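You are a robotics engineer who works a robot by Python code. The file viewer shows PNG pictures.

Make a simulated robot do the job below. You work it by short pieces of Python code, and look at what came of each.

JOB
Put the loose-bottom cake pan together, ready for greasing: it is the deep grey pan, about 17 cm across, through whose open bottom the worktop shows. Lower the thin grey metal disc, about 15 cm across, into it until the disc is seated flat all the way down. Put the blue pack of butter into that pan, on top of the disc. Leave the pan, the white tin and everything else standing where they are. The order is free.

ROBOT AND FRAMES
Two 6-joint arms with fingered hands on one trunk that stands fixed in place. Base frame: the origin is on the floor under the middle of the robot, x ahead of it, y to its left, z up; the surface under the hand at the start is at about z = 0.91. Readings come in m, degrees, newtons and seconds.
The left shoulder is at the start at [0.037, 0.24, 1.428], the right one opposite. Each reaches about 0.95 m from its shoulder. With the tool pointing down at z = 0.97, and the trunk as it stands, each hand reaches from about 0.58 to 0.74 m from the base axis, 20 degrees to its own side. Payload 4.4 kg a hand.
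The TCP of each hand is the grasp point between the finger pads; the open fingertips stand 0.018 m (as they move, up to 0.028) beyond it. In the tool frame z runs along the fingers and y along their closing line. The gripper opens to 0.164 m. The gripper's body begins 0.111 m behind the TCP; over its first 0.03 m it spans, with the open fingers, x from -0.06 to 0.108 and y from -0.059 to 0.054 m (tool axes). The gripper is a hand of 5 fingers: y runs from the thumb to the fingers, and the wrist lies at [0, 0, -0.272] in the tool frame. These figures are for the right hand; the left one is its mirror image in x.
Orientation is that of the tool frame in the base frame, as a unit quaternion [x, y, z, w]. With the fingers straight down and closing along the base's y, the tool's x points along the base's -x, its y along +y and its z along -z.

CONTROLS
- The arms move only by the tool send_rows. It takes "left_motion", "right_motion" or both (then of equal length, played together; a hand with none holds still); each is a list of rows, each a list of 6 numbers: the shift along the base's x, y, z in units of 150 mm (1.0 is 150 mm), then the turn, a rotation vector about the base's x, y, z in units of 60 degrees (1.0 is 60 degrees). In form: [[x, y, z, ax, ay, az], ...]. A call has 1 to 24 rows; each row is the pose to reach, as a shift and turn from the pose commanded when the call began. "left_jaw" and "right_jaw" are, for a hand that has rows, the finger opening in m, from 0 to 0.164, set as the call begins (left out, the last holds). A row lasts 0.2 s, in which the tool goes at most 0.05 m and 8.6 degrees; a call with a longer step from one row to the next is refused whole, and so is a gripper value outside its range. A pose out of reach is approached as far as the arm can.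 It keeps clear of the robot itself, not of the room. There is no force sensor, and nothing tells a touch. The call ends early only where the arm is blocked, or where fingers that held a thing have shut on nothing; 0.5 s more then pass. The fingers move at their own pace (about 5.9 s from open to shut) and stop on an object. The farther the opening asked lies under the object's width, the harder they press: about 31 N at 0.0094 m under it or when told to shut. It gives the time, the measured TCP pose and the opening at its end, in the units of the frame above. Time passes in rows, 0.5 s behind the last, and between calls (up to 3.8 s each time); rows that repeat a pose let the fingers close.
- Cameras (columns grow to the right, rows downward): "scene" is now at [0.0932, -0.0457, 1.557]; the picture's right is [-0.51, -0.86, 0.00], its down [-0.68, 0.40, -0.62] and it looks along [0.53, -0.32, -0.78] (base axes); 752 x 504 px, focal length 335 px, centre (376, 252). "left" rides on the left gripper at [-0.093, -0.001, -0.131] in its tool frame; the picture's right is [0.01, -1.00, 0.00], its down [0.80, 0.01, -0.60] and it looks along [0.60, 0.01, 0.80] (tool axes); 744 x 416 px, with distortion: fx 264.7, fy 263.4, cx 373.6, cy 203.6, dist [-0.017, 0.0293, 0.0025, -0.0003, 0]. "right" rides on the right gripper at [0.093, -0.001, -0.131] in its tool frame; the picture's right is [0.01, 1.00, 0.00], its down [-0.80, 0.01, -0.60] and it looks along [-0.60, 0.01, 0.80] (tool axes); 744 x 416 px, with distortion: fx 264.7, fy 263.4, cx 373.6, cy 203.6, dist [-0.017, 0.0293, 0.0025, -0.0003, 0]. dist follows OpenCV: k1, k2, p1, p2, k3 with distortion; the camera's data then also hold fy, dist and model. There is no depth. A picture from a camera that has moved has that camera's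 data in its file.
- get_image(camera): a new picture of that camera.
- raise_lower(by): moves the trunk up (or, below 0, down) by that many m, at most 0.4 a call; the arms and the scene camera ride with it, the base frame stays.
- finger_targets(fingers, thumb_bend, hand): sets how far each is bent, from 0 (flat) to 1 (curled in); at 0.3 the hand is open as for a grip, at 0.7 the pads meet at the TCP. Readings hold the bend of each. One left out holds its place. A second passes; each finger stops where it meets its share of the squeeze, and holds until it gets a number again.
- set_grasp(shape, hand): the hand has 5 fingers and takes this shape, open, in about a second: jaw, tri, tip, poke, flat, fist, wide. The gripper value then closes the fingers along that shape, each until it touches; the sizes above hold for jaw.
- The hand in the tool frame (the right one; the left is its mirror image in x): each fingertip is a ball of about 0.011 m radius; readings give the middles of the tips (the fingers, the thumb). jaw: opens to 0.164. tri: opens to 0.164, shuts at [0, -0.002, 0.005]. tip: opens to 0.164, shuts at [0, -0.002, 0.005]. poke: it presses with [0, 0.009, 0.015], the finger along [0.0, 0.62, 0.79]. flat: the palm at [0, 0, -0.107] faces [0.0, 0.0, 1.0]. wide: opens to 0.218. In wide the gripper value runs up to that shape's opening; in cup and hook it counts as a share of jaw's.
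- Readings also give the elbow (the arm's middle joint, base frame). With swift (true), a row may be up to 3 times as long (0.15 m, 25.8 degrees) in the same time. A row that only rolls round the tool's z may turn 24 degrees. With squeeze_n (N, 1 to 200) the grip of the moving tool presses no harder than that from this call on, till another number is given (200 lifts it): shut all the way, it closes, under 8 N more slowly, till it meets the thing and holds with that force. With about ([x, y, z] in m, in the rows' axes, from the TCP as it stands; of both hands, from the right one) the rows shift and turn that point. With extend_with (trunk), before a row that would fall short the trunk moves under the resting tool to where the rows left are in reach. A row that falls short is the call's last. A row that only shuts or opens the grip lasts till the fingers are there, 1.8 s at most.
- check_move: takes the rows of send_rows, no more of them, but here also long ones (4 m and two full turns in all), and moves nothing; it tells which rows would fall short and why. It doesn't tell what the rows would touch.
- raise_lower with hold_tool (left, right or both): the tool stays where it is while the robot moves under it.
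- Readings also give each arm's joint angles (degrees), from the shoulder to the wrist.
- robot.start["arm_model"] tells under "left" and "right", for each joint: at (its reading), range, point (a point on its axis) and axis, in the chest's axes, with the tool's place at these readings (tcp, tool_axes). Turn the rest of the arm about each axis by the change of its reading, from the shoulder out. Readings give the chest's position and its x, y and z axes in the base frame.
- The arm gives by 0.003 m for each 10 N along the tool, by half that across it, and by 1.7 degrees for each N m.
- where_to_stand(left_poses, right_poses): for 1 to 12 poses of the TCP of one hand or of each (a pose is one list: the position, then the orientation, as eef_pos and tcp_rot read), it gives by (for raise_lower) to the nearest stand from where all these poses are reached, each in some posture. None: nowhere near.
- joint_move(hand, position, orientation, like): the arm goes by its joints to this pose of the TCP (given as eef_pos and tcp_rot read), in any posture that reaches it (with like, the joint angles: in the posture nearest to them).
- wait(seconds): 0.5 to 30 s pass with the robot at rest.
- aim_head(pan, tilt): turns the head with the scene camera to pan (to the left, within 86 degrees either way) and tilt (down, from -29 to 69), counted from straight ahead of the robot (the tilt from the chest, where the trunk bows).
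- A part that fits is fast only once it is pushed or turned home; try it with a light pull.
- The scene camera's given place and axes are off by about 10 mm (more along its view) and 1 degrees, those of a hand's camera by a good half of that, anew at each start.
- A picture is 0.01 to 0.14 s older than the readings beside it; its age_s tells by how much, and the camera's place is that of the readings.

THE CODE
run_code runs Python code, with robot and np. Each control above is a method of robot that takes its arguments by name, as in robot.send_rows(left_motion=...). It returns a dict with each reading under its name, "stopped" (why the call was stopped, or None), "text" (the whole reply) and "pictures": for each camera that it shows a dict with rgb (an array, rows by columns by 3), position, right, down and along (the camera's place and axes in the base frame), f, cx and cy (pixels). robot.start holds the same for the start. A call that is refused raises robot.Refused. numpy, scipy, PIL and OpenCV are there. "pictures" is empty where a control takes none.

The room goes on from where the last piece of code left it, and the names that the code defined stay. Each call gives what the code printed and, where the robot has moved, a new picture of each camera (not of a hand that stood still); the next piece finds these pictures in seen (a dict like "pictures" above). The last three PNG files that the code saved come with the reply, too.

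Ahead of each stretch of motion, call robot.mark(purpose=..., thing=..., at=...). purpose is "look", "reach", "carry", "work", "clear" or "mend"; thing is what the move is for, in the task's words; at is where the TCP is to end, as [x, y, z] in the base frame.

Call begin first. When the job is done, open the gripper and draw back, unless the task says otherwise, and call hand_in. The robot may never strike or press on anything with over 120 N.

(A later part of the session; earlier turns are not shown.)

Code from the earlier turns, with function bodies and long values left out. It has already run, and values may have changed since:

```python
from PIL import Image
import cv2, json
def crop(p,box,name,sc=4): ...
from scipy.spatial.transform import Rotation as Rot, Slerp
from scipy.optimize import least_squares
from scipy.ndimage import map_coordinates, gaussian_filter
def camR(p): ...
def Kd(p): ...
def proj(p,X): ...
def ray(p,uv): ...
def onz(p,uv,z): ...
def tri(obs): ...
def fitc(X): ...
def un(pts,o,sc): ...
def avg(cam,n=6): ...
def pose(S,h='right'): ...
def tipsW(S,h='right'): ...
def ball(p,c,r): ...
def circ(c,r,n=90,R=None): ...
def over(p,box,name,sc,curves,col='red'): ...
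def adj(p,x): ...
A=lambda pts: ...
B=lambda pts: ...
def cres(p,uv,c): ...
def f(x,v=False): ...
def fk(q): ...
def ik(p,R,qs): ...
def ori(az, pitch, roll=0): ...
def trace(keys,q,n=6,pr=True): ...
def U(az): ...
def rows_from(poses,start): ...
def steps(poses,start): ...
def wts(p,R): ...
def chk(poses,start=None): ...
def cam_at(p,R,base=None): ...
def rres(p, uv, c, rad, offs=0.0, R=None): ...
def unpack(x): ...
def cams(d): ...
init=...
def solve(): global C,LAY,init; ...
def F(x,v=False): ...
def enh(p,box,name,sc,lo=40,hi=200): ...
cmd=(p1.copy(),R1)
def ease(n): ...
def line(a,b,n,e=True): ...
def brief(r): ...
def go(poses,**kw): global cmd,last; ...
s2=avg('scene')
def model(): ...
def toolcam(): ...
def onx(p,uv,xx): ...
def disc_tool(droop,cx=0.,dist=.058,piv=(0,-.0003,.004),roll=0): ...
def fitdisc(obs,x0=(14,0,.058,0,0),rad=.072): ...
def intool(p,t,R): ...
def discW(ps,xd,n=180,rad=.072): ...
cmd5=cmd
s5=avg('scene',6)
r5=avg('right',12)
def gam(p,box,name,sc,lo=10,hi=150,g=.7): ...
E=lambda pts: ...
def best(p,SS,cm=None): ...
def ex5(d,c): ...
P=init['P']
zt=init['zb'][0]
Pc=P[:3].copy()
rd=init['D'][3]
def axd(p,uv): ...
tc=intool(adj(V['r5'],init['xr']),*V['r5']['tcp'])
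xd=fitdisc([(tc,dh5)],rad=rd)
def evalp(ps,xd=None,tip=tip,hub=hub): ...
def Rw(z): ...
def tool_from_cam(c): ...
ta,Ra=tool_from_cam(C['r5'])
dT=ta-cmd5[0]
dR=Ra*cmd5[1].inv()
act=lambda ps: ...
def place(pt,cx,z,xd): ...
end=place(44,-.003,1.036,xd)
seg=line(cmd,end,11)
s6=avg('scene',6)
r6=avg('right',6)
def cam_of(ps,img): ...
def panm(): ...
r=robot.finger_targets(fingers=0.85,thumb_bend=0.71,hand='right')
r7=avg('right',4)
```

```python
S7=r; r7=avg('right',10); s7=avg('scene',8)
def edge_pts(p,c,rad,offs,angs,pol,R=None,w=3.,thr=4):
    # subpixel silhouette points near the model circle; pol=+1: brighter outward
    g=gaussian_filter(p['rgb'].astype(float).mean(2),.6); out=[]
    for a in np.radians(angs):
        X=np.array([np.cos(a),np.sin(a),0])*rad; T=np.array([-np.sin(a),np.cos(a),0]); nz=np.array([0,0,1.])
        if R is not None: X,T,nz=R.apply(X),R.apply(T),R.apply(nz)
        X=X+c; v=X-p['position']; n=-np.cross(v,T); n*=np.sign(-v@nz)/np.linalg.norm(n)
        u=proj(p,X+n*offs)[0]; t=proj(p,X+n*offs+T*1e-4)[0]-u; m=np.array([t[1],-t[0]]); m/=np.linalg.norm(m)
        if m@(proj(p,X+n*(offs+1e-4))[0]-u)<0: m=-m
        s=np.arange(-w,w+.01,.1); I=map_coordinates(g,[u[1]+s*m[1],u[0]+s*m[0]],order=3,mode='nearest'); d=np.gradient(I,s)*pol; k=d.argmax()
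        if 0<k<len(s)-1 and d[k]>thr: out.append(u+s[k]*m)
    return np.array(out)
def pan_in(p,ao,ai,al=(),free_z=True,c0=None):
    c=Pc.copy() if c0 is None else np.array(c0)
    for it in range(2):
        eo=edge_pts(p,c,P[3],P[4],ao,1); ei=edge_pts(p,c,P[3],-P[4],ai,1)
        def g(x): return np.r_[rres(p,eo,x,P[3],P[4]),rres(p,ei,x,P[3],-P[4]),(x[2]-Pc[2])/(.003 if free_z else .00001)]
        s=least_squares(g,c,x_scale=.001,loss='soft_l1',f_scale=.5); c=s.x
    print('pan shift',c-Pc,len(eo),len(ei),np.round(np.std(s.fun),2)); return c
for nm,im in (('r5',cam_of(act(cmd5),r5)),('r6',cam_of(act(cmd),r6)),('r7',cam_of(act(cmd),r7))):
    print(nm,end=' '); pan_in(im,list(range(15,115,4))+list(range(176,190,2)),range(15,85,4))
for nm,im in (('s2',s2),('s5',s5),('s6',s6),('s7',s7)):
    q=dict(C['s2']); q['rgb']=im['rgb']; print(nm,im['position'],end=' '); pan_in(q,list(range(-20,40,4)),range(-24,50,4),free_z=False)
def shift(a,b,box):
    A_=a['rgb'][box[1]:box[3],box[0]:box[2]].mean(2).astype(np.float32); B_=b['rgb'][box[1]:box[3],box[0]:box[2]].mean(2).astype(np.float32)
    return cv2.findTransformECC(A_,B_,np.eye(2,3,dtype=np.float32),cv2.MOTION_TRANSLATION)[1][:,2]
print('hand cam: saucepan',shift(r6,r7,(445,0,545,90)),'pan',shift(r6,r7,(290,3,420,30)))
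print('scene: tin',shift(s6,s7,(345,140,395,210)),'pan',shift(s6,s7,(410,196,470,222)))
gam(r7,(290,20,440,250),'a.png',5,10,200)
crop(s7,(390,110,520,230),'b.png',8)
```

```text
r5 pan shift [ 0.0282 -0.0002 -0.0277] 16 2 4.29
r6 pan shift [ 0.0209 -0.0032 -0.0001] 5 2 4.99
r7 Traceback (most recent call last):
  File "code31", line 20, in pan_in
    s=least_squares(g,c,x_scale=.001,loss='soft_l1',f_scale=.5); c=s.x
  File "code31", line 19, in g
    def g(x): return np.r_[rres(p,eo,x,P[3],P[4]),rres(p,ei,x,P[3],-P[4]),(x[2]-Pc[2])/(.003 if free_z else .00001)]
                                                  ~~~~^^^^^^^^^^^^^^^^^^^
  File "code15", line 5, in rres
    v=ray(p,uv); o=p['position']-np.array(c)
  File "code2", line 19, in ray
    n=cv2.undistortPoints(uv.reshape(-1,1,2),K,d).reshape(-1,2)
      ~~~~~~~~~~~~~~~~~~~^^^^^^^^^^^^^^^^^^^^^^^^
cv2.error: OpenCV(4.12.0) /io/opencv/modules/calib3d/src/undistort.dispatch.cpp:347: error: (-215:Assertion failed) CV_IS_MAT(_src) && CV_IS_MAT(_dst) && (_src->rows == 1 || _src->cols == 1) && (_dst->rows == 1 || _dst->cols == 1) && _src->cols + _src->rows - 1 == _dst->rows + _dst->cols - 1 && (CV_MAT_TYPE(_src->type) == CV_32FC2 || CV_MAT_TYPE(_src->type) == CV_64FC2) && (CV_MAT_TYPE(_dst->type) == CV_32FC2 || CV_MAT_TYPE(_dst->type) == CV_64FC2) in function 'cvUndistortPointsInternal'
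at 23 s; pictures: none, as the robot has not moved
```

```python
def edge_pts(p,c,rad,offs,angs,pol,R=None,w=3.,thr=4):
    g=gaussian_filter(p['rgb'].astype(float).mean(2),.6); out=[]
    for a in np.radians(list(angs)):
        X=np.array([np.cos(a),np.sin(a),0])*rad; T=np.array([-np.sin(a),np.cos(a),0]); nz=np.array([0,0,1.])
        if R is not None: X,T,nz=R.apply(X),R.apply(T),R.apply(nz)
        X=X+c; v=X-p['position']; n=np.cross(v,T); n*=np.sign(-v@nz)/np.linalg.norm(n)
        u=proj(p,X+n*offs)[0]; t=proj(p,X+n*offs+T*1e-4)[0]-u; m=np.array([t[1],-t[0]]); m/=np.linalg.norm(m)
        if m@(proj(p,X+n*(offs+1e-4))[0]-u)<0: m=-m
        s=np.arange(-w,w+.01,.1); I=map_coordinates(g,[u[1]+s*m[1],u[0]+s*m[0]],order=3,mode='nearest'); d=np.gradient(I,s)*pol; k=d.argmax()
        if 0<k<len(s)-1 and d[k]>thr: out.append(u+s[k]*m)
    return np.array(out)
PS={}
for nm,im in (('r5',cam_of(act(cmd5),r5)),('r6',cam_of(act(cmd),r6)),('r7',cam_of(act(cmd),r7))):
    print(nm,end=' '); PS[nm]=pan_in(im,list(range(15,105,4))+list(range(184,200,3))+(list(range(-88,-74,2)) if nm!='r5' else []),range(15,85,4))
for nm,im in (('s2',s2),('s5',s5),('s6',s6),('s7',s7)):
    q=dict(C['s2']); q['rgb']=im['rgb']; print(nm,im['position'],end=' '); pan_in(q,list(range(-20,40,4)),range(-24,50,4),free_z=False)
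def shift(a,b,box):
    A_=a['rgb'][box[1]:box[3],box[0]:box[2]].mean(2).astype(np.float32); B_=b['rgb'][box[1]:box[3],box[0]:box[2]].mean(2).astype(np.float32)
    return cv2.findTransformECC(A_,B_,np.eye(2,3,dtype=np.float32),cv2.MOTION_TRANSLATION)[1][:,2]
print('hand cam: saucepan',shift(r6,r7,(445,0,545,90)),'pan',shift(r6,r7,(290,3,420,30)))
print('scene: tin',shift(s6,s7,(345,140,395,210)),'pan',shift(s6,s7,(410,196,470,222)))
gam(r7,(290,20,440,250),'a.png',5,10,200)
crop(s7,(390,110,520,230),'b.png',8)
```

```text
r5 pan shift [-0.0019  0.001   0.002 ] 22 16 0.4
r6 pan shift [-0.0015  0.0003 -0.0001] 24 17 0.64
r7 pan shift [-0.0017 -0.0004 -0.0004] 25 18 0.6
s2 [ 0.0931 -0.0435  1.5567] pan shift [ 0.0005  0.001  -0.    ] 15 19 1.62
s5 [ 0.0927 -0.0474  1.5566] pan shift [-0.0025  0.0059 -0.    ] 15 18 1.27
s6 [ 0.0933 -0.0471  1.5566] pan shift [-0.0012  0.0035 -0.    ] 15 19 1.26
s7 [ 0.0933 -0.0471  1.5566] pan shift [-0.0015  0.0037 -0.    ] 15 19 1.25
hand cam: saucepan [-0.4415  0.5844] pan [-0.8755  1.5314]
scene: tin [0.0082 0.0055] pan [-0.0314 -0.0003]
at 23 s; pictures: a.png, b.png
```

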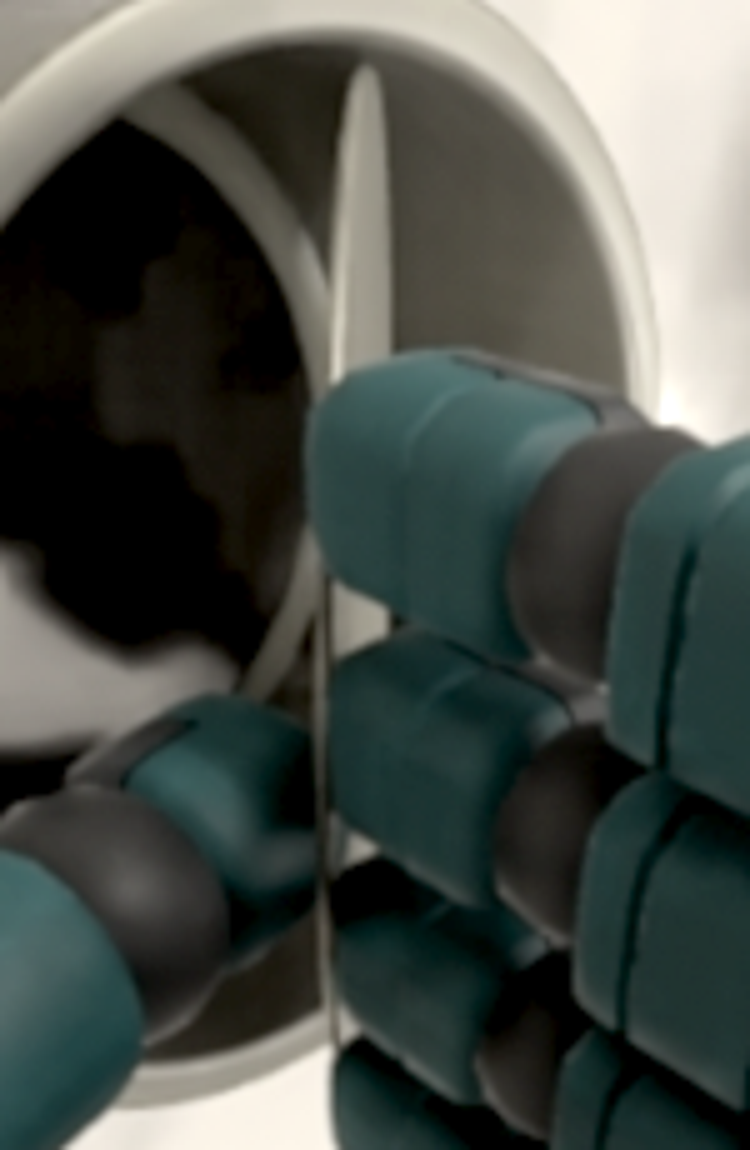

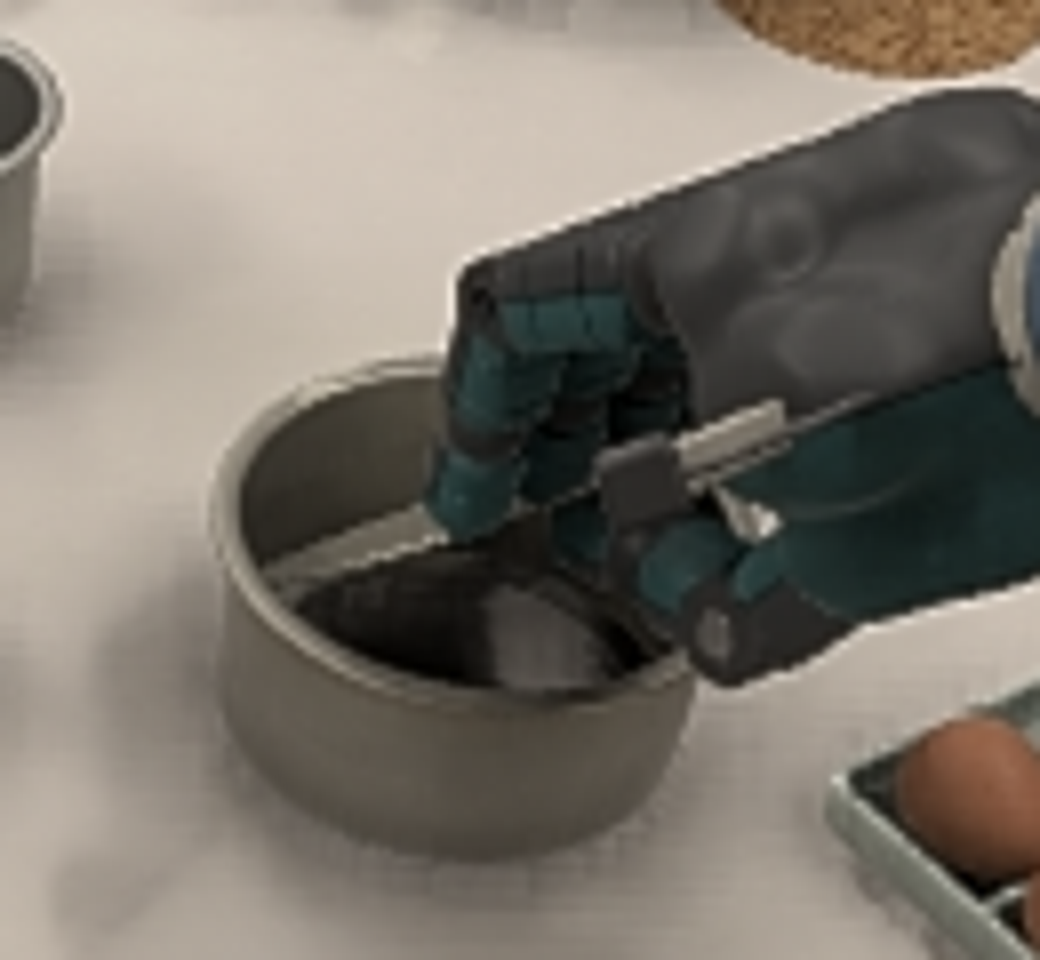

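```python
dh7=un([(366,63),(347,100),(337,170),(331,280),(328,370),(381,100),(388,170),(392,270),(392,340),(388,618),(313,640),(313,760),(315,880),(321,990),(330,1045)],(290,20),5)
def fitdisc2(uv,x0):
    def g(x):
        c,R=disc_tool(x[0],x[1],x[2],(0,x[3],.004),x[4])
        return np.r_[rres(tc,uv,c,rd-.0007,.0007,R)/.4,x[1]/.001,(x[3]+.010)/.002,x[4]/2]
    s=least_squares(g,x0,x_scale=[1,.001,.001,.001,1]); print(s.x,np.round(s.fun,1),np.sqrt(np.diag(np.linalg.inv(s.jac.T@s.jac)))); return s.x
xd7=fitdisc2(dh7,[-3,0,.061,-.010,0])
tip7=np.array([0,-.0216,.0045]); hub7=onx(tc,[(227,228)],.0155)[0]; hub7[0]=0; print(hub7)
print(evalp(act(cmd),xd7,tip7,hub7), discW(act(cmd),xd7,361,rd)[:-1].mean(0)-Pc)
g7=dict(r7); g7['rgb']=(np.clip((r7['rgb'].astype(float)-10)/190,0,1)**.7*255).astype(np.uint8)
over(cam_of(act(cmd),g7),(195,0,435,245),'a.png',5,panm()[1:2]+[discW(act(cmd),xd7,60,rd)])
over(adj(s7,init['xs']),(400,130,500,225),'b.png',10,[discW(act(cmd),xd7,60,rd)])
```

```text
[-2.2605  0.0002  0.0634 -0.0098  0.3534] [-0.   0.9  0.9 -0.8 -2.1 -0.5 -0.   0.3  0.   0.3  0.6  0.3  0.3  0.3 -0.2  0.2  0.1  0.2] [0.1133 0.0003 0.0023 0.0003 0.177 ]
[ 0.     -0.0567 -0.0506]
[0.0026 0.0617 0.0231 0.0191] [ 0.0084  0.     -0.0026]
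at 23 s; pictures: a.png, b.png
```

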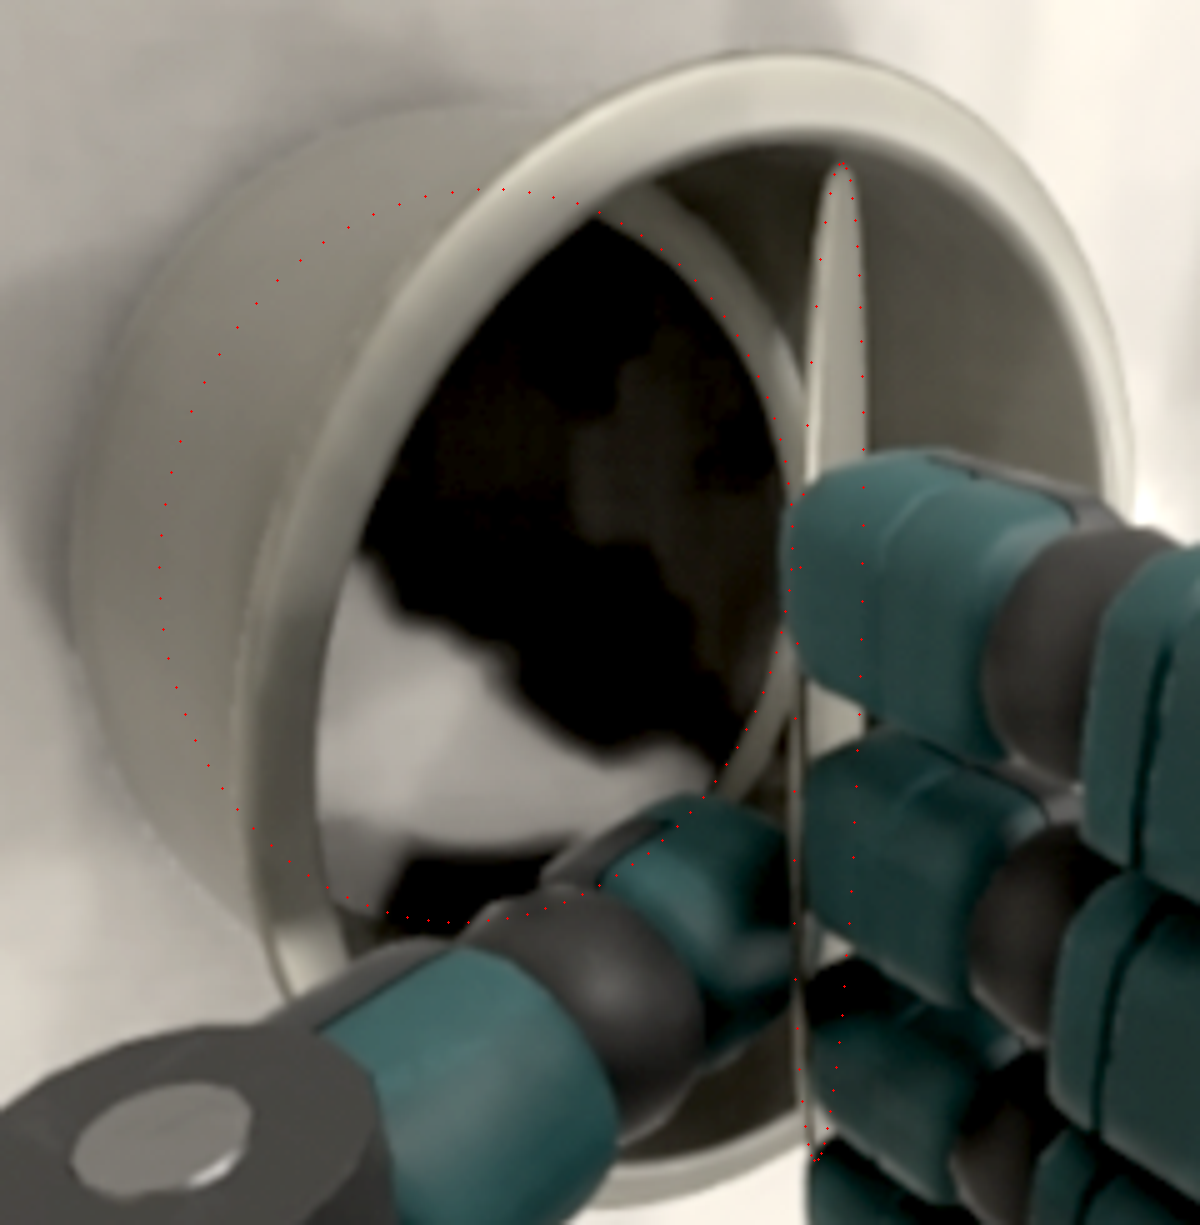

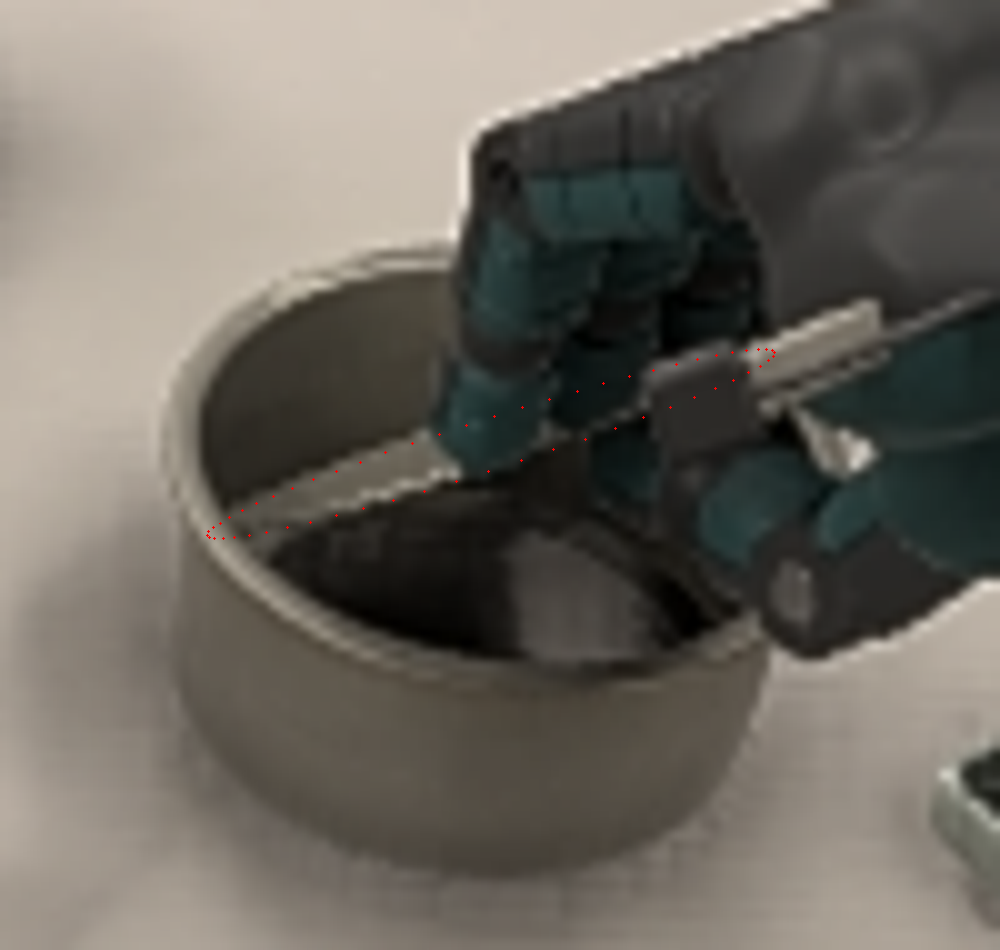

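```python
G=lambda pts:un(pts,(195,0),5)
po7=G([(790,49),(700,57),(610,97),(530,153),(450,232),(900,72),(990,137),(1070,250),(1118,370),(1135,470),(288,1000),(262,920),(640,1209),(720,1195),(790,1165)])
pi7=G([(800,135),(700,155),(590,218),(490,320),(410,440),(350,570),(320,690),(318,820),(335,915),(900,158),(990,230),(1060,340),(1098,460),(630,1162),(710,1150),(785,1115)])
li7=G([(610,222),(680,270),(740,350),(778,460),(762,695),(725,768),(345,900),(380,912)])
pb7=G([(470,104),(370,118),(270,172),(170,270),(100,400),(72,540),(85,690),(150,835),(220,905)])
def fit_hand(ps,po,pi,li,pb):
    def g(x):
        p=cam_of((ps[0]+x[:3],Rot.from_rotvec(x[3:])*ps[1]),r7)
        return np.r_[rres(p,po,Pc,P[3],P[4])/.8,rres(p,pi,Pc,P[3],-P[4])/.8,rres(p,li,np.r_[Pc[:2],zt],init['L'][0])/.4,rres(p,pb,np.r_[Pc[:2],zt],init['zb'][1])/.8,x[3:]/.003,x[:3]/.002]
    s=least_squares(g,np.zeros(6),x_scale=.001); print('hand',s.x[:3],np.degrees(s.x[3:]),np.std(s.fun)); return s.x[:3],Rot.from_rotvec(s.x[3:])
dT,dR=fit_hand(cmd,po7,pi7,li7,pb7)
xd7[2]=.062
print(evalp(act(cmd),xd7,tip7,hub7), discW(act(cmd),xd7,361,rd)[:-1].mean(0)-Pc)
def landing(pt,xd,wall=0,zl=.0018):
    y=place(pt,0,1.02,xd)[0][1]
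    def g(x):
        e=evalp(act((np.array([x[0],y,x[1]]),ori(0,pt))),xd,tip7,hub7); return [e[0]-wall,e[2]-zl]
    s=least_squares(g,[.565,1.015],diff_step=1e-4); ps=(np.array([s.x[0],y,s.x[1]]),ori(0,pt)); print(pt,round(pt+xd[0],1),ps[0],evalp(act(ps),xd,tip7,hub7)); return ps
for pt in (43,44,45,45.5,46,47): landing(pt,xd7)
```

```text
hand [ 0.0012  0.001  -0.0007] [-0.0862  0.0632  0.0048] 1.1874156518230077
[0.0014 0.0612 0.0251 0.0203] [ 0.0078  0.0015 -0.0006]
43 40.7 [ 0.5583 -0.5499  1.011 ] [-0.      0.0676  0.0018 -0.0044]
44 41.7 [ 0.5596 -0.5499  1.0127] [-0.      0.0671  0.0018 -0.0017]
45 42.7 [ 0.5608 -0.5499  1.0143] [-0.      0.0666  0.0018  0.0009]
45.5 43.2 [ 0.5614 -0.5499  1.0151] [-0.      0.0664  0.0018  0.0023]
46 43.7 [ 0.5621 -0.5499  1.0159] [-0.      0.0661  0.0018  0.0036]
47 44.7 [ 0.5633 -0.5499  1.0175] [-0.      0.0656  0.0018  0.0062]
at 23 s; pictures: none, as the robot has not moved
```

```python
end=(np.array([.5618,-.5497,1.0152]),ori(0,45.5))
seg=line(cmd,end,8)
for i,ps in enumerate(seg):
    ps[0][1]=cmd[0][1]+(end[0][1]-cmd[0][1])*min(1,(i+1)/3); ps[0][0]=cmd[0][0]+(end[0][0]-cmd[0][0])*min(1,(i+1)/6); print(ps[0],evalp(act(ps),xd7,tip7,hub7))
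S8=go(seg); cmd8=cmd
r8=avg('right',10); s8=avg('scene',8)
def gm(p): 
    q=dict(p); q['rgb']=(np.clip((p['rgb'].astype(float)-5)/195,0,1)**.65*255).astype(np.uint8); return q
over(cam_of(act(cmd),gm(r8)),(195,0,445,260),'a.png',5,panm()[1:2]+[discW(act(cmd),xd7,60,rd)])
over(adj(s8,init['xs']),(400,130,500,225),'b.png',10,[discW(act(cmd),xd7,60,rd)])
print('scene: tin',shift(s7,s8,(345,140,395,210)),'pan',shift(s7,s8,(410,196,470,222)))
```

```text
[ 0.555  -0.5488  1.0345] [0.0014 0.0624 0.0235 0.0191]
[ 0.5564 -0.5493  1.0321] [0.0014 0.0634 0.0207 0.017 ]
[ 0.5577 -0.5497  1.029 ] [0.0013 0.0644 0.0173 0.0144]
[ 0.5591 -0.5497  1.0256] [0.0008 0.0653 0.0135 0.0115]
[ 0.5604 -0.5497  1.0222] [0.0002 0.0663 0.0097 0.0086]
[ 0.5618 -0.5497  1.0191] [-0.0004  0.0672  0.0063  0.006 ]
[ 0.5618 -0.5497  1.0167] [-0.0004  0.0669  0.0035  0.0038]
[ 0.5618 -0.5497  1.0152] [-0.0003  0.0667  0.0019  0.0024]
t 25.5 stopped None
  right_eef_pos [0.561, -0.5501, 1.0147]
  right_tcp_rot [0.654, 0.654, 0.269, 0.268]
  right_gripper_width 0.0326
  right_bend [0.74, 0.68]
  right_fingertips [[0.0426, 0.0017, 0.001], [0.0142, 0.001, 0.0004], [-0.0134, 0.0011, 0.0014], [-0.0422, 0.0007, 0.0009], [0.0001, -0.0195, 0.0046]]
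  right_joint angles [-3.0, 57.9, 0.0, 95.3, 54.2, -45.1, 5.0]
  err [-0.0008 -0.0004 -0.0005] [ 0.075  -0.1412  0.0307]
scene: tin [0.0514 0.0104] pan [-0.0715 -0.6187]
at 25 s; pictures: scene, right, a.png, b.png
```

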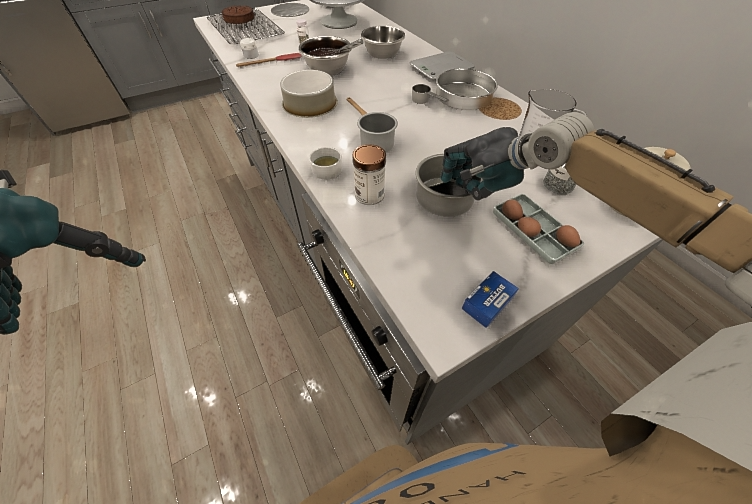

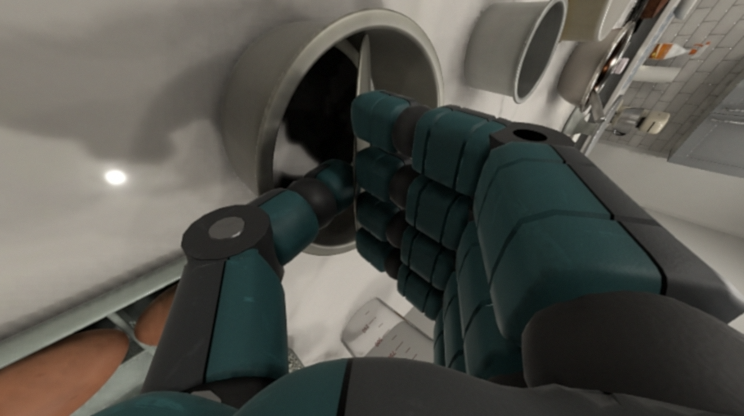

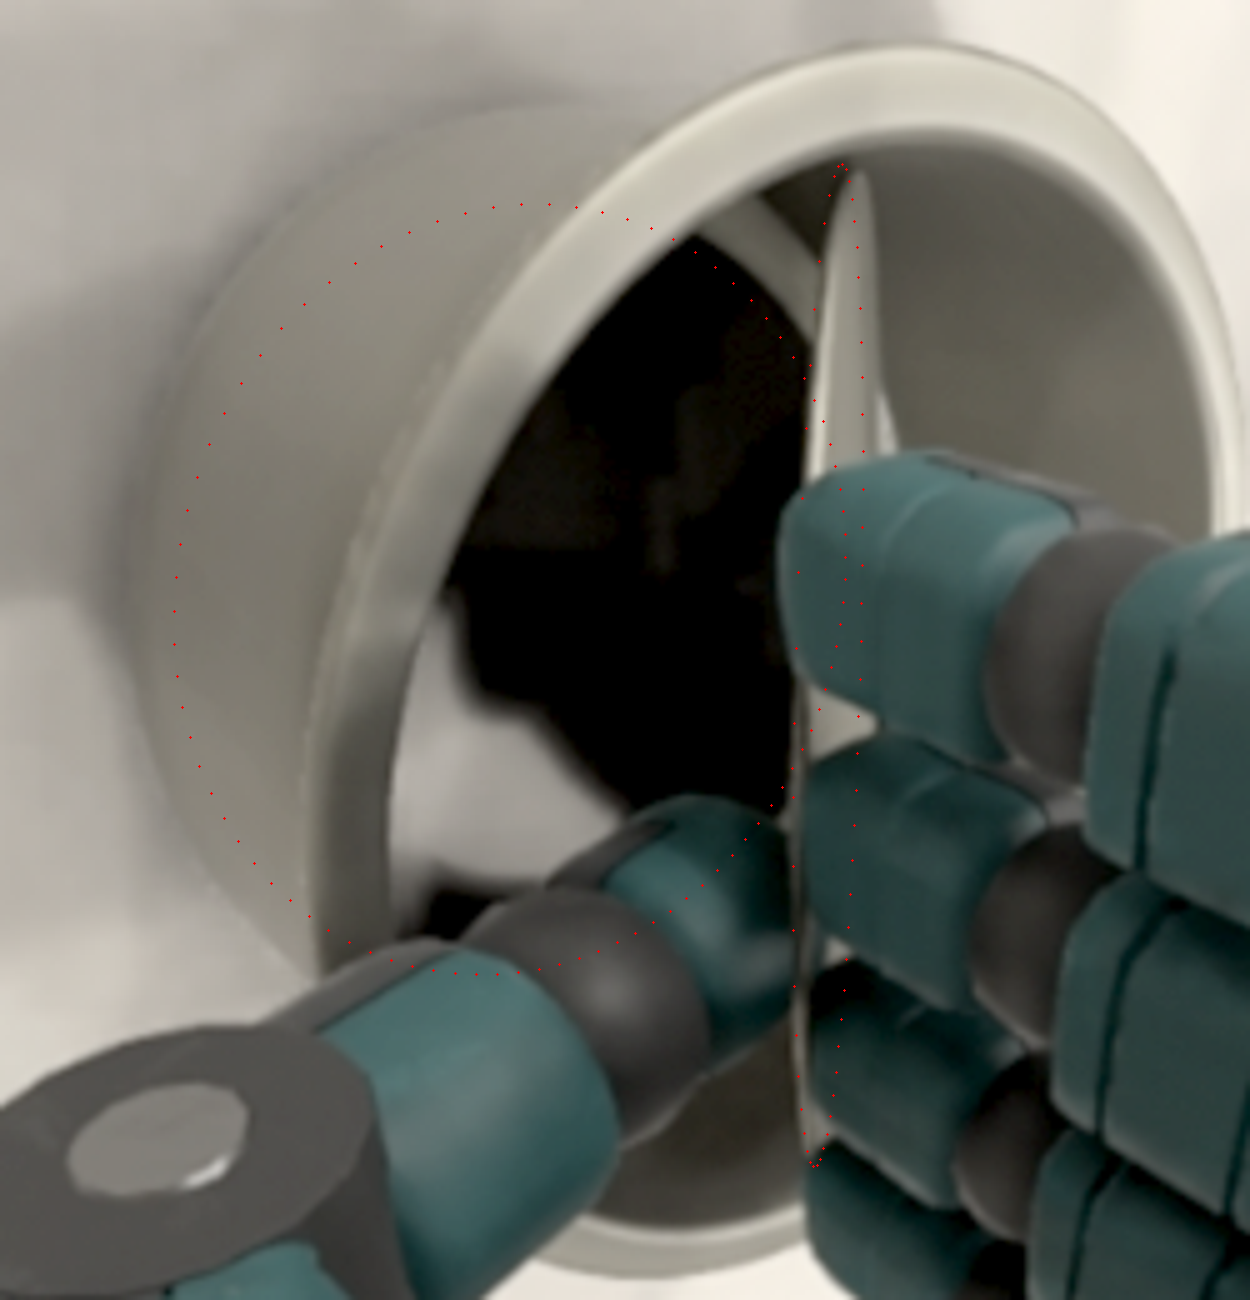

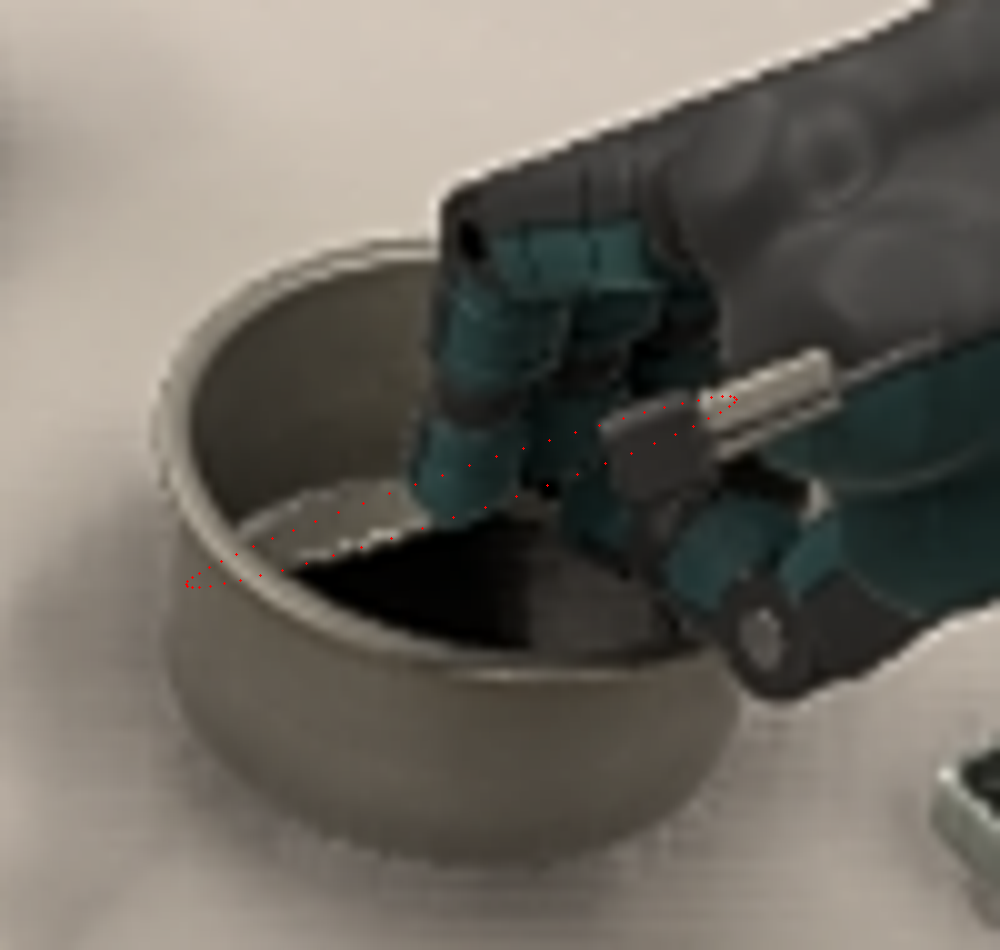

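```python
po8=G([(905,41),(810,55),(710,100),(620,165),(1010,62),(1100,125),(1180,230),(1228,360),(1246,490),(320,960),(540,1255),(640,1279),(730,1270),(800,1245)])
pi8=G([(920,130),(820,155),(700,232),(600,325),(510,455),(440,600),(398,730),(389,860),(1010,155),(1100,222),(1170,330),(1208,480),(600,1217),(680,1227),(780,1205)])
li8=G([(700,238),(750,275),(790,320),(810,350)])
pb8=G([(550,103),(440,117),(330,180),(230,285),(160,420),(132,570),(140,720),(200,865),(290,955)])
def fit_pan(ps,img,po,pi,li,pb):
    def g(x):
        p=cam_of((ps[0],Rot.from_rotvec(x[3:])*ps[1]),img); c=Pc+x[:3]; b=np.r_[c[:2],zt+x[2]]
        return np.r_[rres(p,po,c,P[3],P[4])/.8,rres(p,pi,c,P[3],-P[4])/.8,rres(p,li,b,init['L'][0])/.4,rres(p,pb,b,init['zb'][1])/.8,x[3:]/.003]
    s=least_squares(g,np.zeros(6),x_scale=.001); print('pan rel',s.x[:3],np.degrees(s.x[3:]),np.std(s.fun)); return s.x
xp=fit_pan(act(cmd),r8,po8,pi8,li8,pb8)
dh8=G([(860,169),(838,210),(824,280),(812,380),(806,470),(872,210),(878,280),(880,370),(878,440),(790,740),(789,860),(790,980),(796,1090),(806,1150)])
xd8=fitdisc2(dh8,xd7)
X=discW(act(cmd),xd8,721,rd); lo=X[X[:,2].argmin()]; print('low edge rel pan',lo-np.r_[Pc[:2],zt]-xp[:3],'centre',X[:-1].mean(0)-Pc-xp[:3])
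rr=np.linalg.norm(X[:,:2]-Pc[:2]-xp[:2],axis=1); 
for sgn in (1,-1):
    m=(X[:,1]-Pc[1])*sgn>0; k=rr[m].argmax(); print(sgn,rr[m][k],X[m][k]-np.r_[Pc[:2],zt])
gam(r8,(325,20,400,110),'a.png',12,5,170)
gam(r8,(330,120,400,200),'b.png',12,5,150)
gam(s8,(410,160,470,205),'c.png',18,5,170)
```

```text
pan rel [ 0.0059 -0.0002 -0.001 ] [-0.0348 -0.2741 -0.    ] 1.042331493497883
[-3.2107 -0.0004  0.065  -0.01    0.9225] [ 0.1 -0.9  0.1  0.4 -0.2 -0.2  0.2  0.2 -0.6  0.8  0.1 -0.2 -0.5  0.1 -0.4  0.   0.5] [0.1218 0.0003 0.0013 0.0002 0.2023]
low edge rel pan [ 0.0644 -0.0017  0.0023] centre [ 0.0115 -0.0003 -0.0229]
1 0.07358990970242431 [0.0328 0.0684 0.037 ]
-1 0.07362051060182583 [ 0.0299 -0.0698  0.0368]
at 25 s; pictures: a.png, b.png, c.png
```

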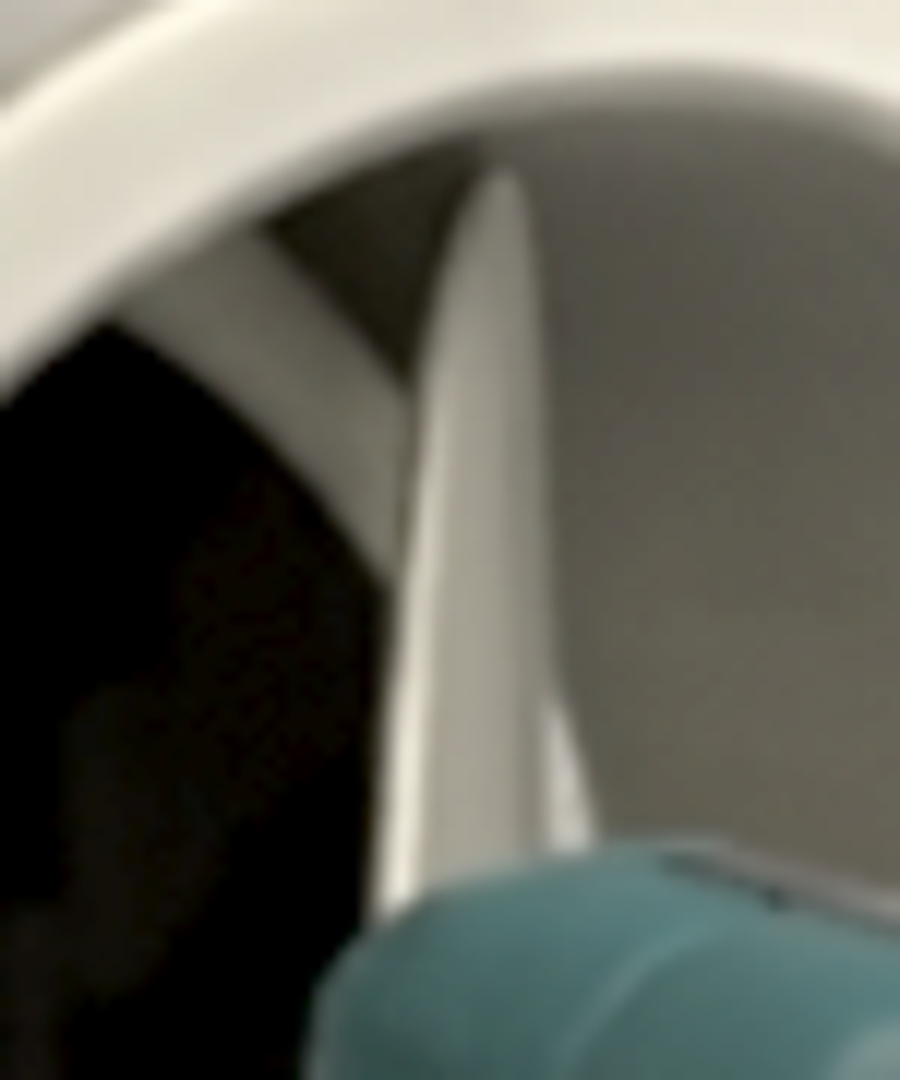

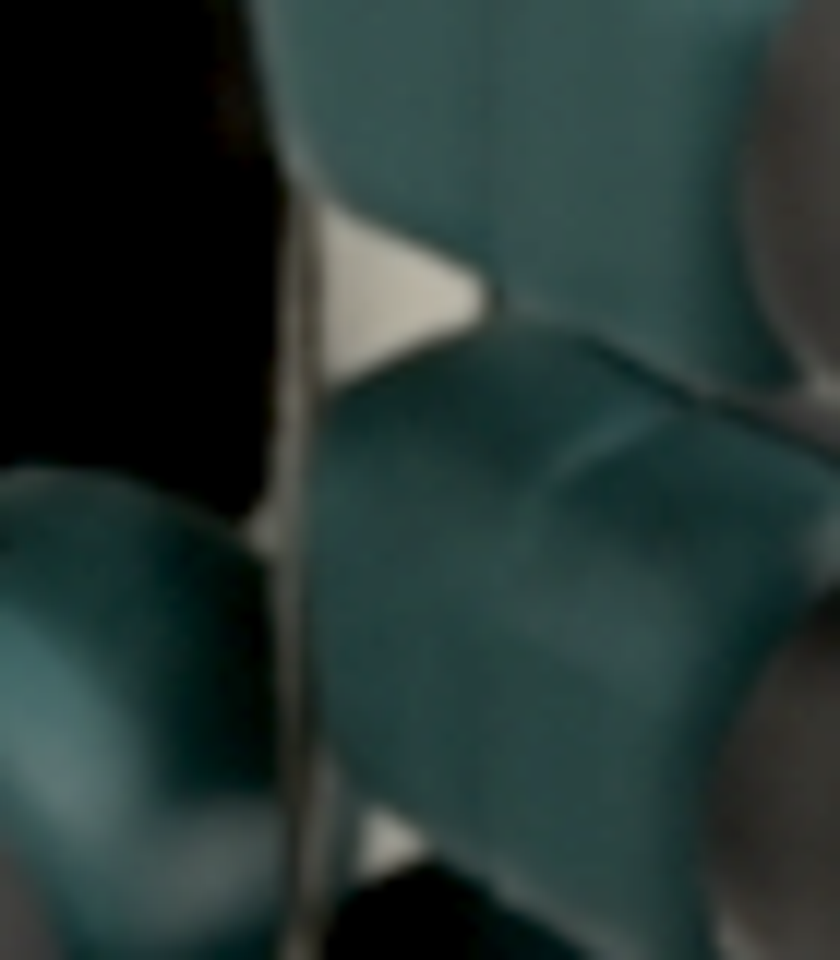

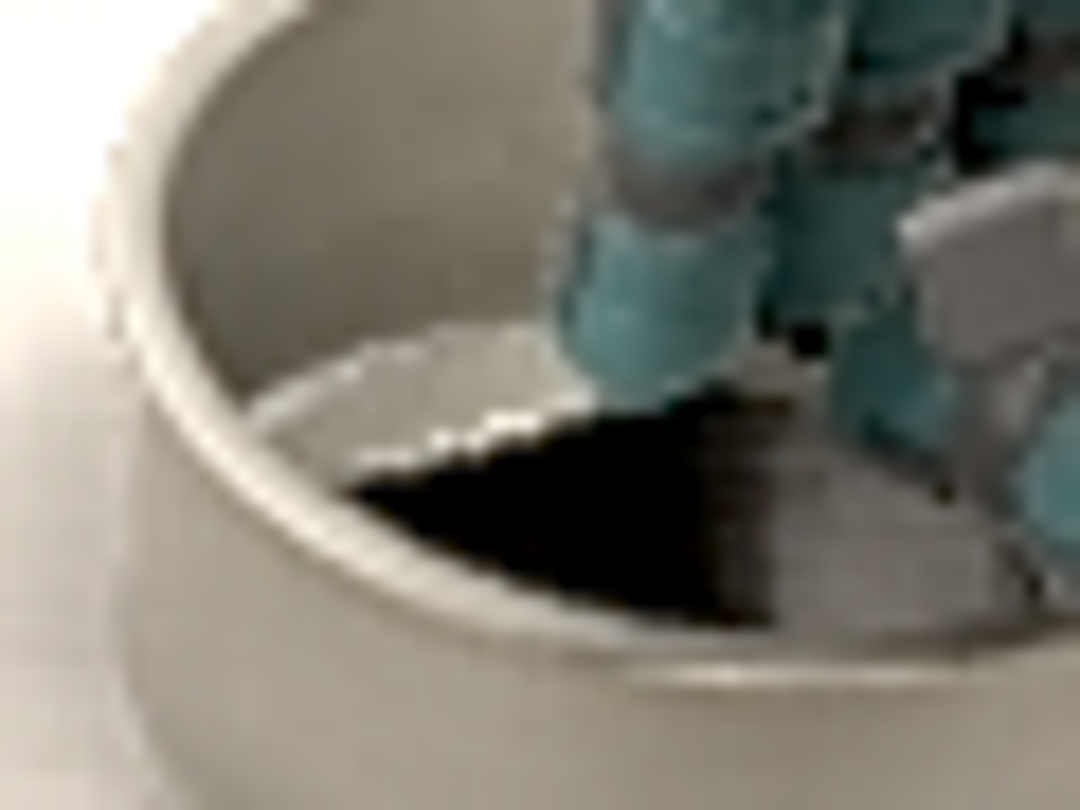

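```python
r8=avg('right',24)
def strip(ims,box,name,sc,lo=5,hi=170,g=.7):
    L=[]
    for p in ims:
        a=(np.clip((p['rgb'].astype(float)-lo)/(hi-lo),0,1)**g*255).astype(np.uint8)
        im=Image.fromarray(a).crop(box); L.append(np.array(im.resize((im.width*sc,im.height*sc),Image.BICUBIC)))
    Image.fromarray(np.hstack(L)).save(name)
strip([r7,r8],(340,185,376,250),'a.png',16)
g=gaussian_filter(r8['rgb'].astype(float).mean(2),.5)
for y in list(range(140,236,4)): print(y,np.round(g[y,349:361]).astype(int))
for y in list(range(36,96,4)): print(y,np.round(g[y,354:378]).astype(int))
```

```text
140 [ 2  3  2  4 13 25 29 42 65 76 79 78]
144 [ 2  3  3  5 17 28 25 35 59 72 77 80]
148 [ 3  4  3  5 19 31 28 36 57 69 74 78]
152 [ 3  4  4  9 26 37 29 24 24 21 16 13]
156 [ 3  3  3 12 28 35 27 20 17 16 16 16]
160 [ 3  2  6 19 32 34 27 24 24 23 22 21]
164 [12 19 32 39 35 31 26 23 23 23 23 23]
168 [ 5  5  6 14 24 25 21 21 22 22 22 22]
172 [ 5  4  4  9 19 22 18 19 21 22 22 22]
176 [ 5  5  5  7 16 19 14 16 19 21 21 21]
180 [ 5  5  5  6 11 14 12 14 18 19 19 20]
184 [ 8  7  6  7 11 14 16 23 27 22 18 18]
188 [25 24 24 23 19 16 21 28 27 24 26 39]
192 [33 31 29 26 20 17 24 25 20 18 24 34]
196 [20 18 16 14 13 16 16 13  9  4  2  1]
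200 [ 9  8  8  9 19 31 26 15  5  2  2  2]
204 [11 13 16 19 31 43 35 17  6  6  6  7]
208 [16 17 16 16 30 47 41 21 12 14 14 14]
212 [17 17 16 16 26 43 43 26 19 21 21 20]
216 [17 17 16 16 19 32 41 33 25 22 20 20]
220 [16 16 17 16 17 31 49 49 42 35 27 23]
224 [16 17 18 19 19 28 47 57 60 63 61 51]
228 [22 23 24 25 25 27 39 52 50 48 39 24]
232 [27 28 28 28 29 29 27 25 20 15 12 10]
36 [14 15 16 16 16 16 15 14 13 20 34 49 59 59 48 38 36 36 36 37 37 37 38 38]
40 [12 12 13 14 14 14 13 15 30 48 57 63 64 63 57 43 35 34 35 35 35 36 36 37]
44 [10 11 11 12 12 13 18 37 58 68 71 71 68 66 62 50 37 34 34 35 35 35 36 36]
48 [29 21 13 11 12 18 36 59 76 81 80 77 73 69 64 55 41 35 34 35 35 35 36 36]
52 [45 46 45 39 31 35 60 84 90 86 83 81 77 71 66 58 45 37 36 36 36 36 37 37]
56 [52 54 55 54 49 49 76 99 96 88 86 83 79 71 65 60 48 39 37 37 37 38 39 39]
60 [ 49  52  55  55  50  65  99 107  95  89  86  84  79  72  67  62  51  41  38  38  38  39  39  40]
64 [ 30  47  56  55  52  80 114 108  93  89  87  85  80  74  69  64  54  43  39  39  40  40  40  41]
68 [  7   9  20  36  65 104 117 104  92  89  88  86  82  76  71  66  56  45  41  41  41  41  42  42]
72 [  6   6  12  32  73 115 116  98  90  89  89  86  83  79  73  68  60  48  42  41  41  42  43  43]
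76 [  6   6  17  49  95 126 117  97  90  90  89  87  84  80  73  70  66  54  44  41  41  41  42  42]
80 [  5   9  27  73 123 136 112  93  90  90  89  88  85  80  73  73  85  91  68  46  42  42  42  42]
84 [  3   9  35  85 133 137 107  91  91  91  90  88  85  81  73  73  89 109 106  74  48  42  41  41]
88 [  2  11  46  98 138 132 103  90  90  90  90  89  86  82  74  73  87 107 111  98  69  50  44  43]
92 [  3  19  62 115 141 120  96  89  87  85  82  79  76  73  68  65  63  62  61  60  60  59  60  59]
at 25 s; pictures: a.png
```

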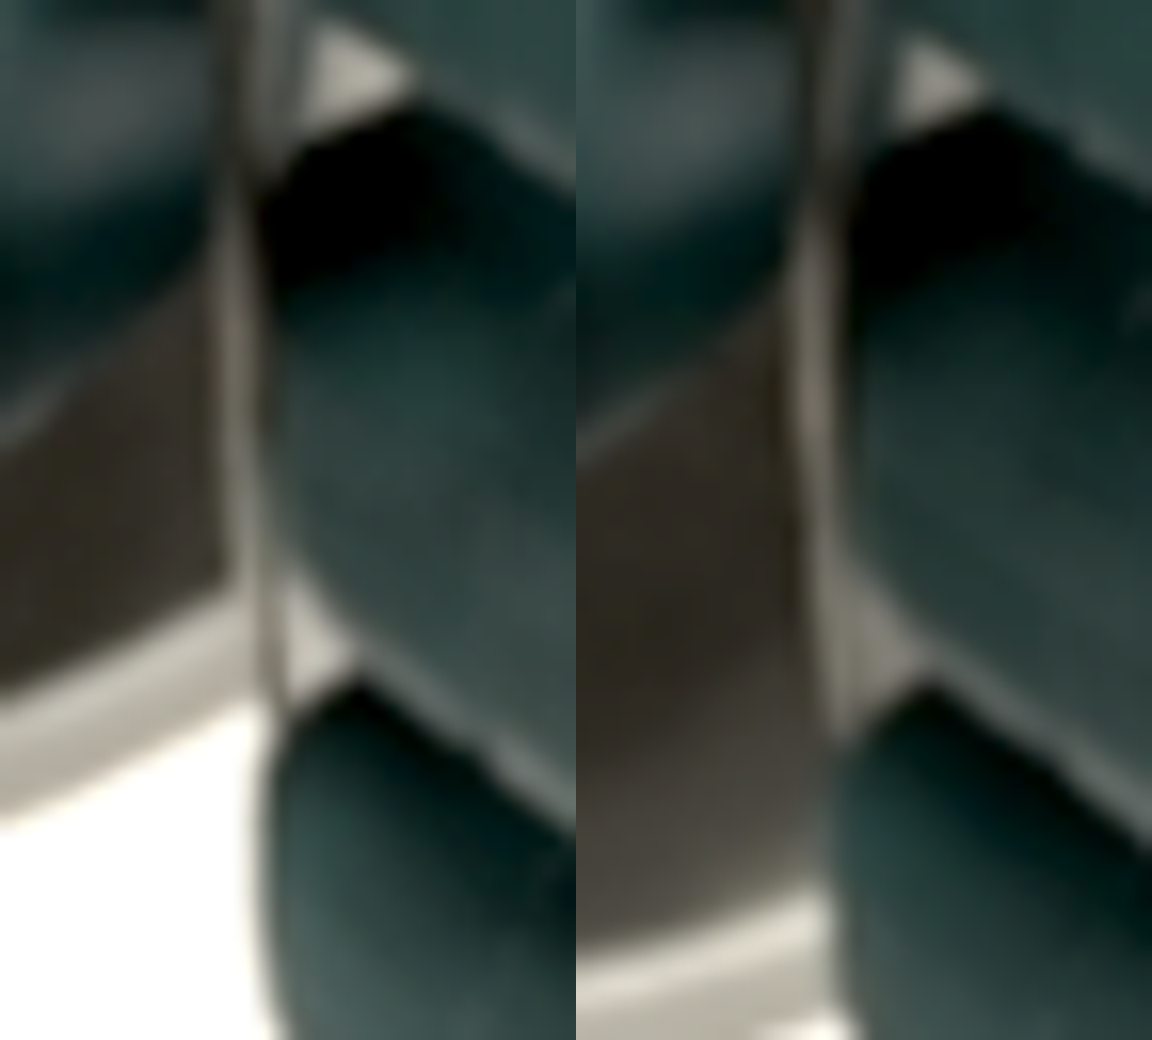

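```python
ridge=np.array([(353.9,140),(353.9,144),(353.95,148),(353.85,152),(353.8,156),(354.2,200),(354.1,204),(354.3,208),(354.5,212),(354.85,216),(355.2,220),(355.55,224),(355.95,228),(357.95,92),(358.35,88),(358.55,84),(358.8,80),(359.2,76),(359.5,72),(359.85,68),(360.3,64),(360.7,60),(361.2,56),(361.65,52)])
far=np.array([(368.0,36),(368.7,40),(369.2,44),(369.4,48),(369.6,52),(369.8,56),(370.0,60),(370.1,64),(370.2,68),(370.3,72),(366.5,33.3)])
for dist in (.058,.060,.062,.064,.066):
    def g_(x):
        c,R=disc_tool(x[0],x[1],dist,(0,x[2],.004),x[3])
        return np.r_[rres(tc,ridge,c,rd,0,R),rres(tc,far,c,rd-.0005,.0005,R)]
    s=least_squares(g_,[-3,0,-.01,.9],x_scale=[1,.001,.001,1]); x_=[s.x[0],s.x[1],dist,s.x[2],s.x[3]]
    psr=(act(cmd)[0],Rot.from_rotvec(xp[3:])*act(cmd)[1])
    X=discW(psr,x_,721,rd); lo=X[X[:,2].argmin()]; rr=np.linalg.norm(X[:,:2]-Pc[:2]-xp[:2],axis=1)
    print(dist,s.x,round(np.std(s.fun),3),'low',lo-np.r_[Pc[:2],zt]-xp[:3],'walls',rr[X[:,1]>Pc[1]].max().round(4),rr[X[:,1]<Pc[1]].max().round(4))
pc8=cam_of(psr,gm(r8)); b=np.r_[Pc[:2],zt]+xp[:3]
over(pc8,(325,20,400,110),'a.png',12,[circ(b,.0639,180),circ(b+[0,0,.002],.0738,180)])
rim=circ(Pc+xp[:3],P[3],360); us=np.linspace(0,1,30); Cn=psr[0]+psr[1].apply(tip7+np.outer(us,hub7-tip7))
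print('thumb clearance',(np.linalg.norm(Cn[:,None]-rim[None],axis=2).min(1)-(.0135+.002*us)-P[4]).min(), 'tip',Cn[0]-b)
```

```text
0.058 [-3.0344 -0.     -0.0089  0.7523] 0.384 low [ 0.0602 -0.0007  0.008 ] walls 0.0726 0.0722
0.06 [-3.0574 -0.0002 -0.0091  0.8342] 0.365 low [ 0.0615 -0.0009  0.0065] walls 0.0728 0.0726
0.062 [-3.0788 -0.0004 -0.0094  0.9216] 0.346 low [ 0.0629 -0.0017  0.005 ] walls 0.0731 0.0731
0.064 [-3.098  -0.0005 -0.0096  1.016 ] 0.327 low [ 0.0642 -0.0018  0.0035] walls 0.0734 0.0736
0.066 [-3.1146 -0.0007 -0.0099  1.1202] 0.311 low [ 0.0655 -0.002   0.002 ] walls 0.0737 0.0742
thumb clearance 0.0020300607739877755 tip [-0.0444  0.0002  0.0858]
at 25 s; pictures: a.png
```

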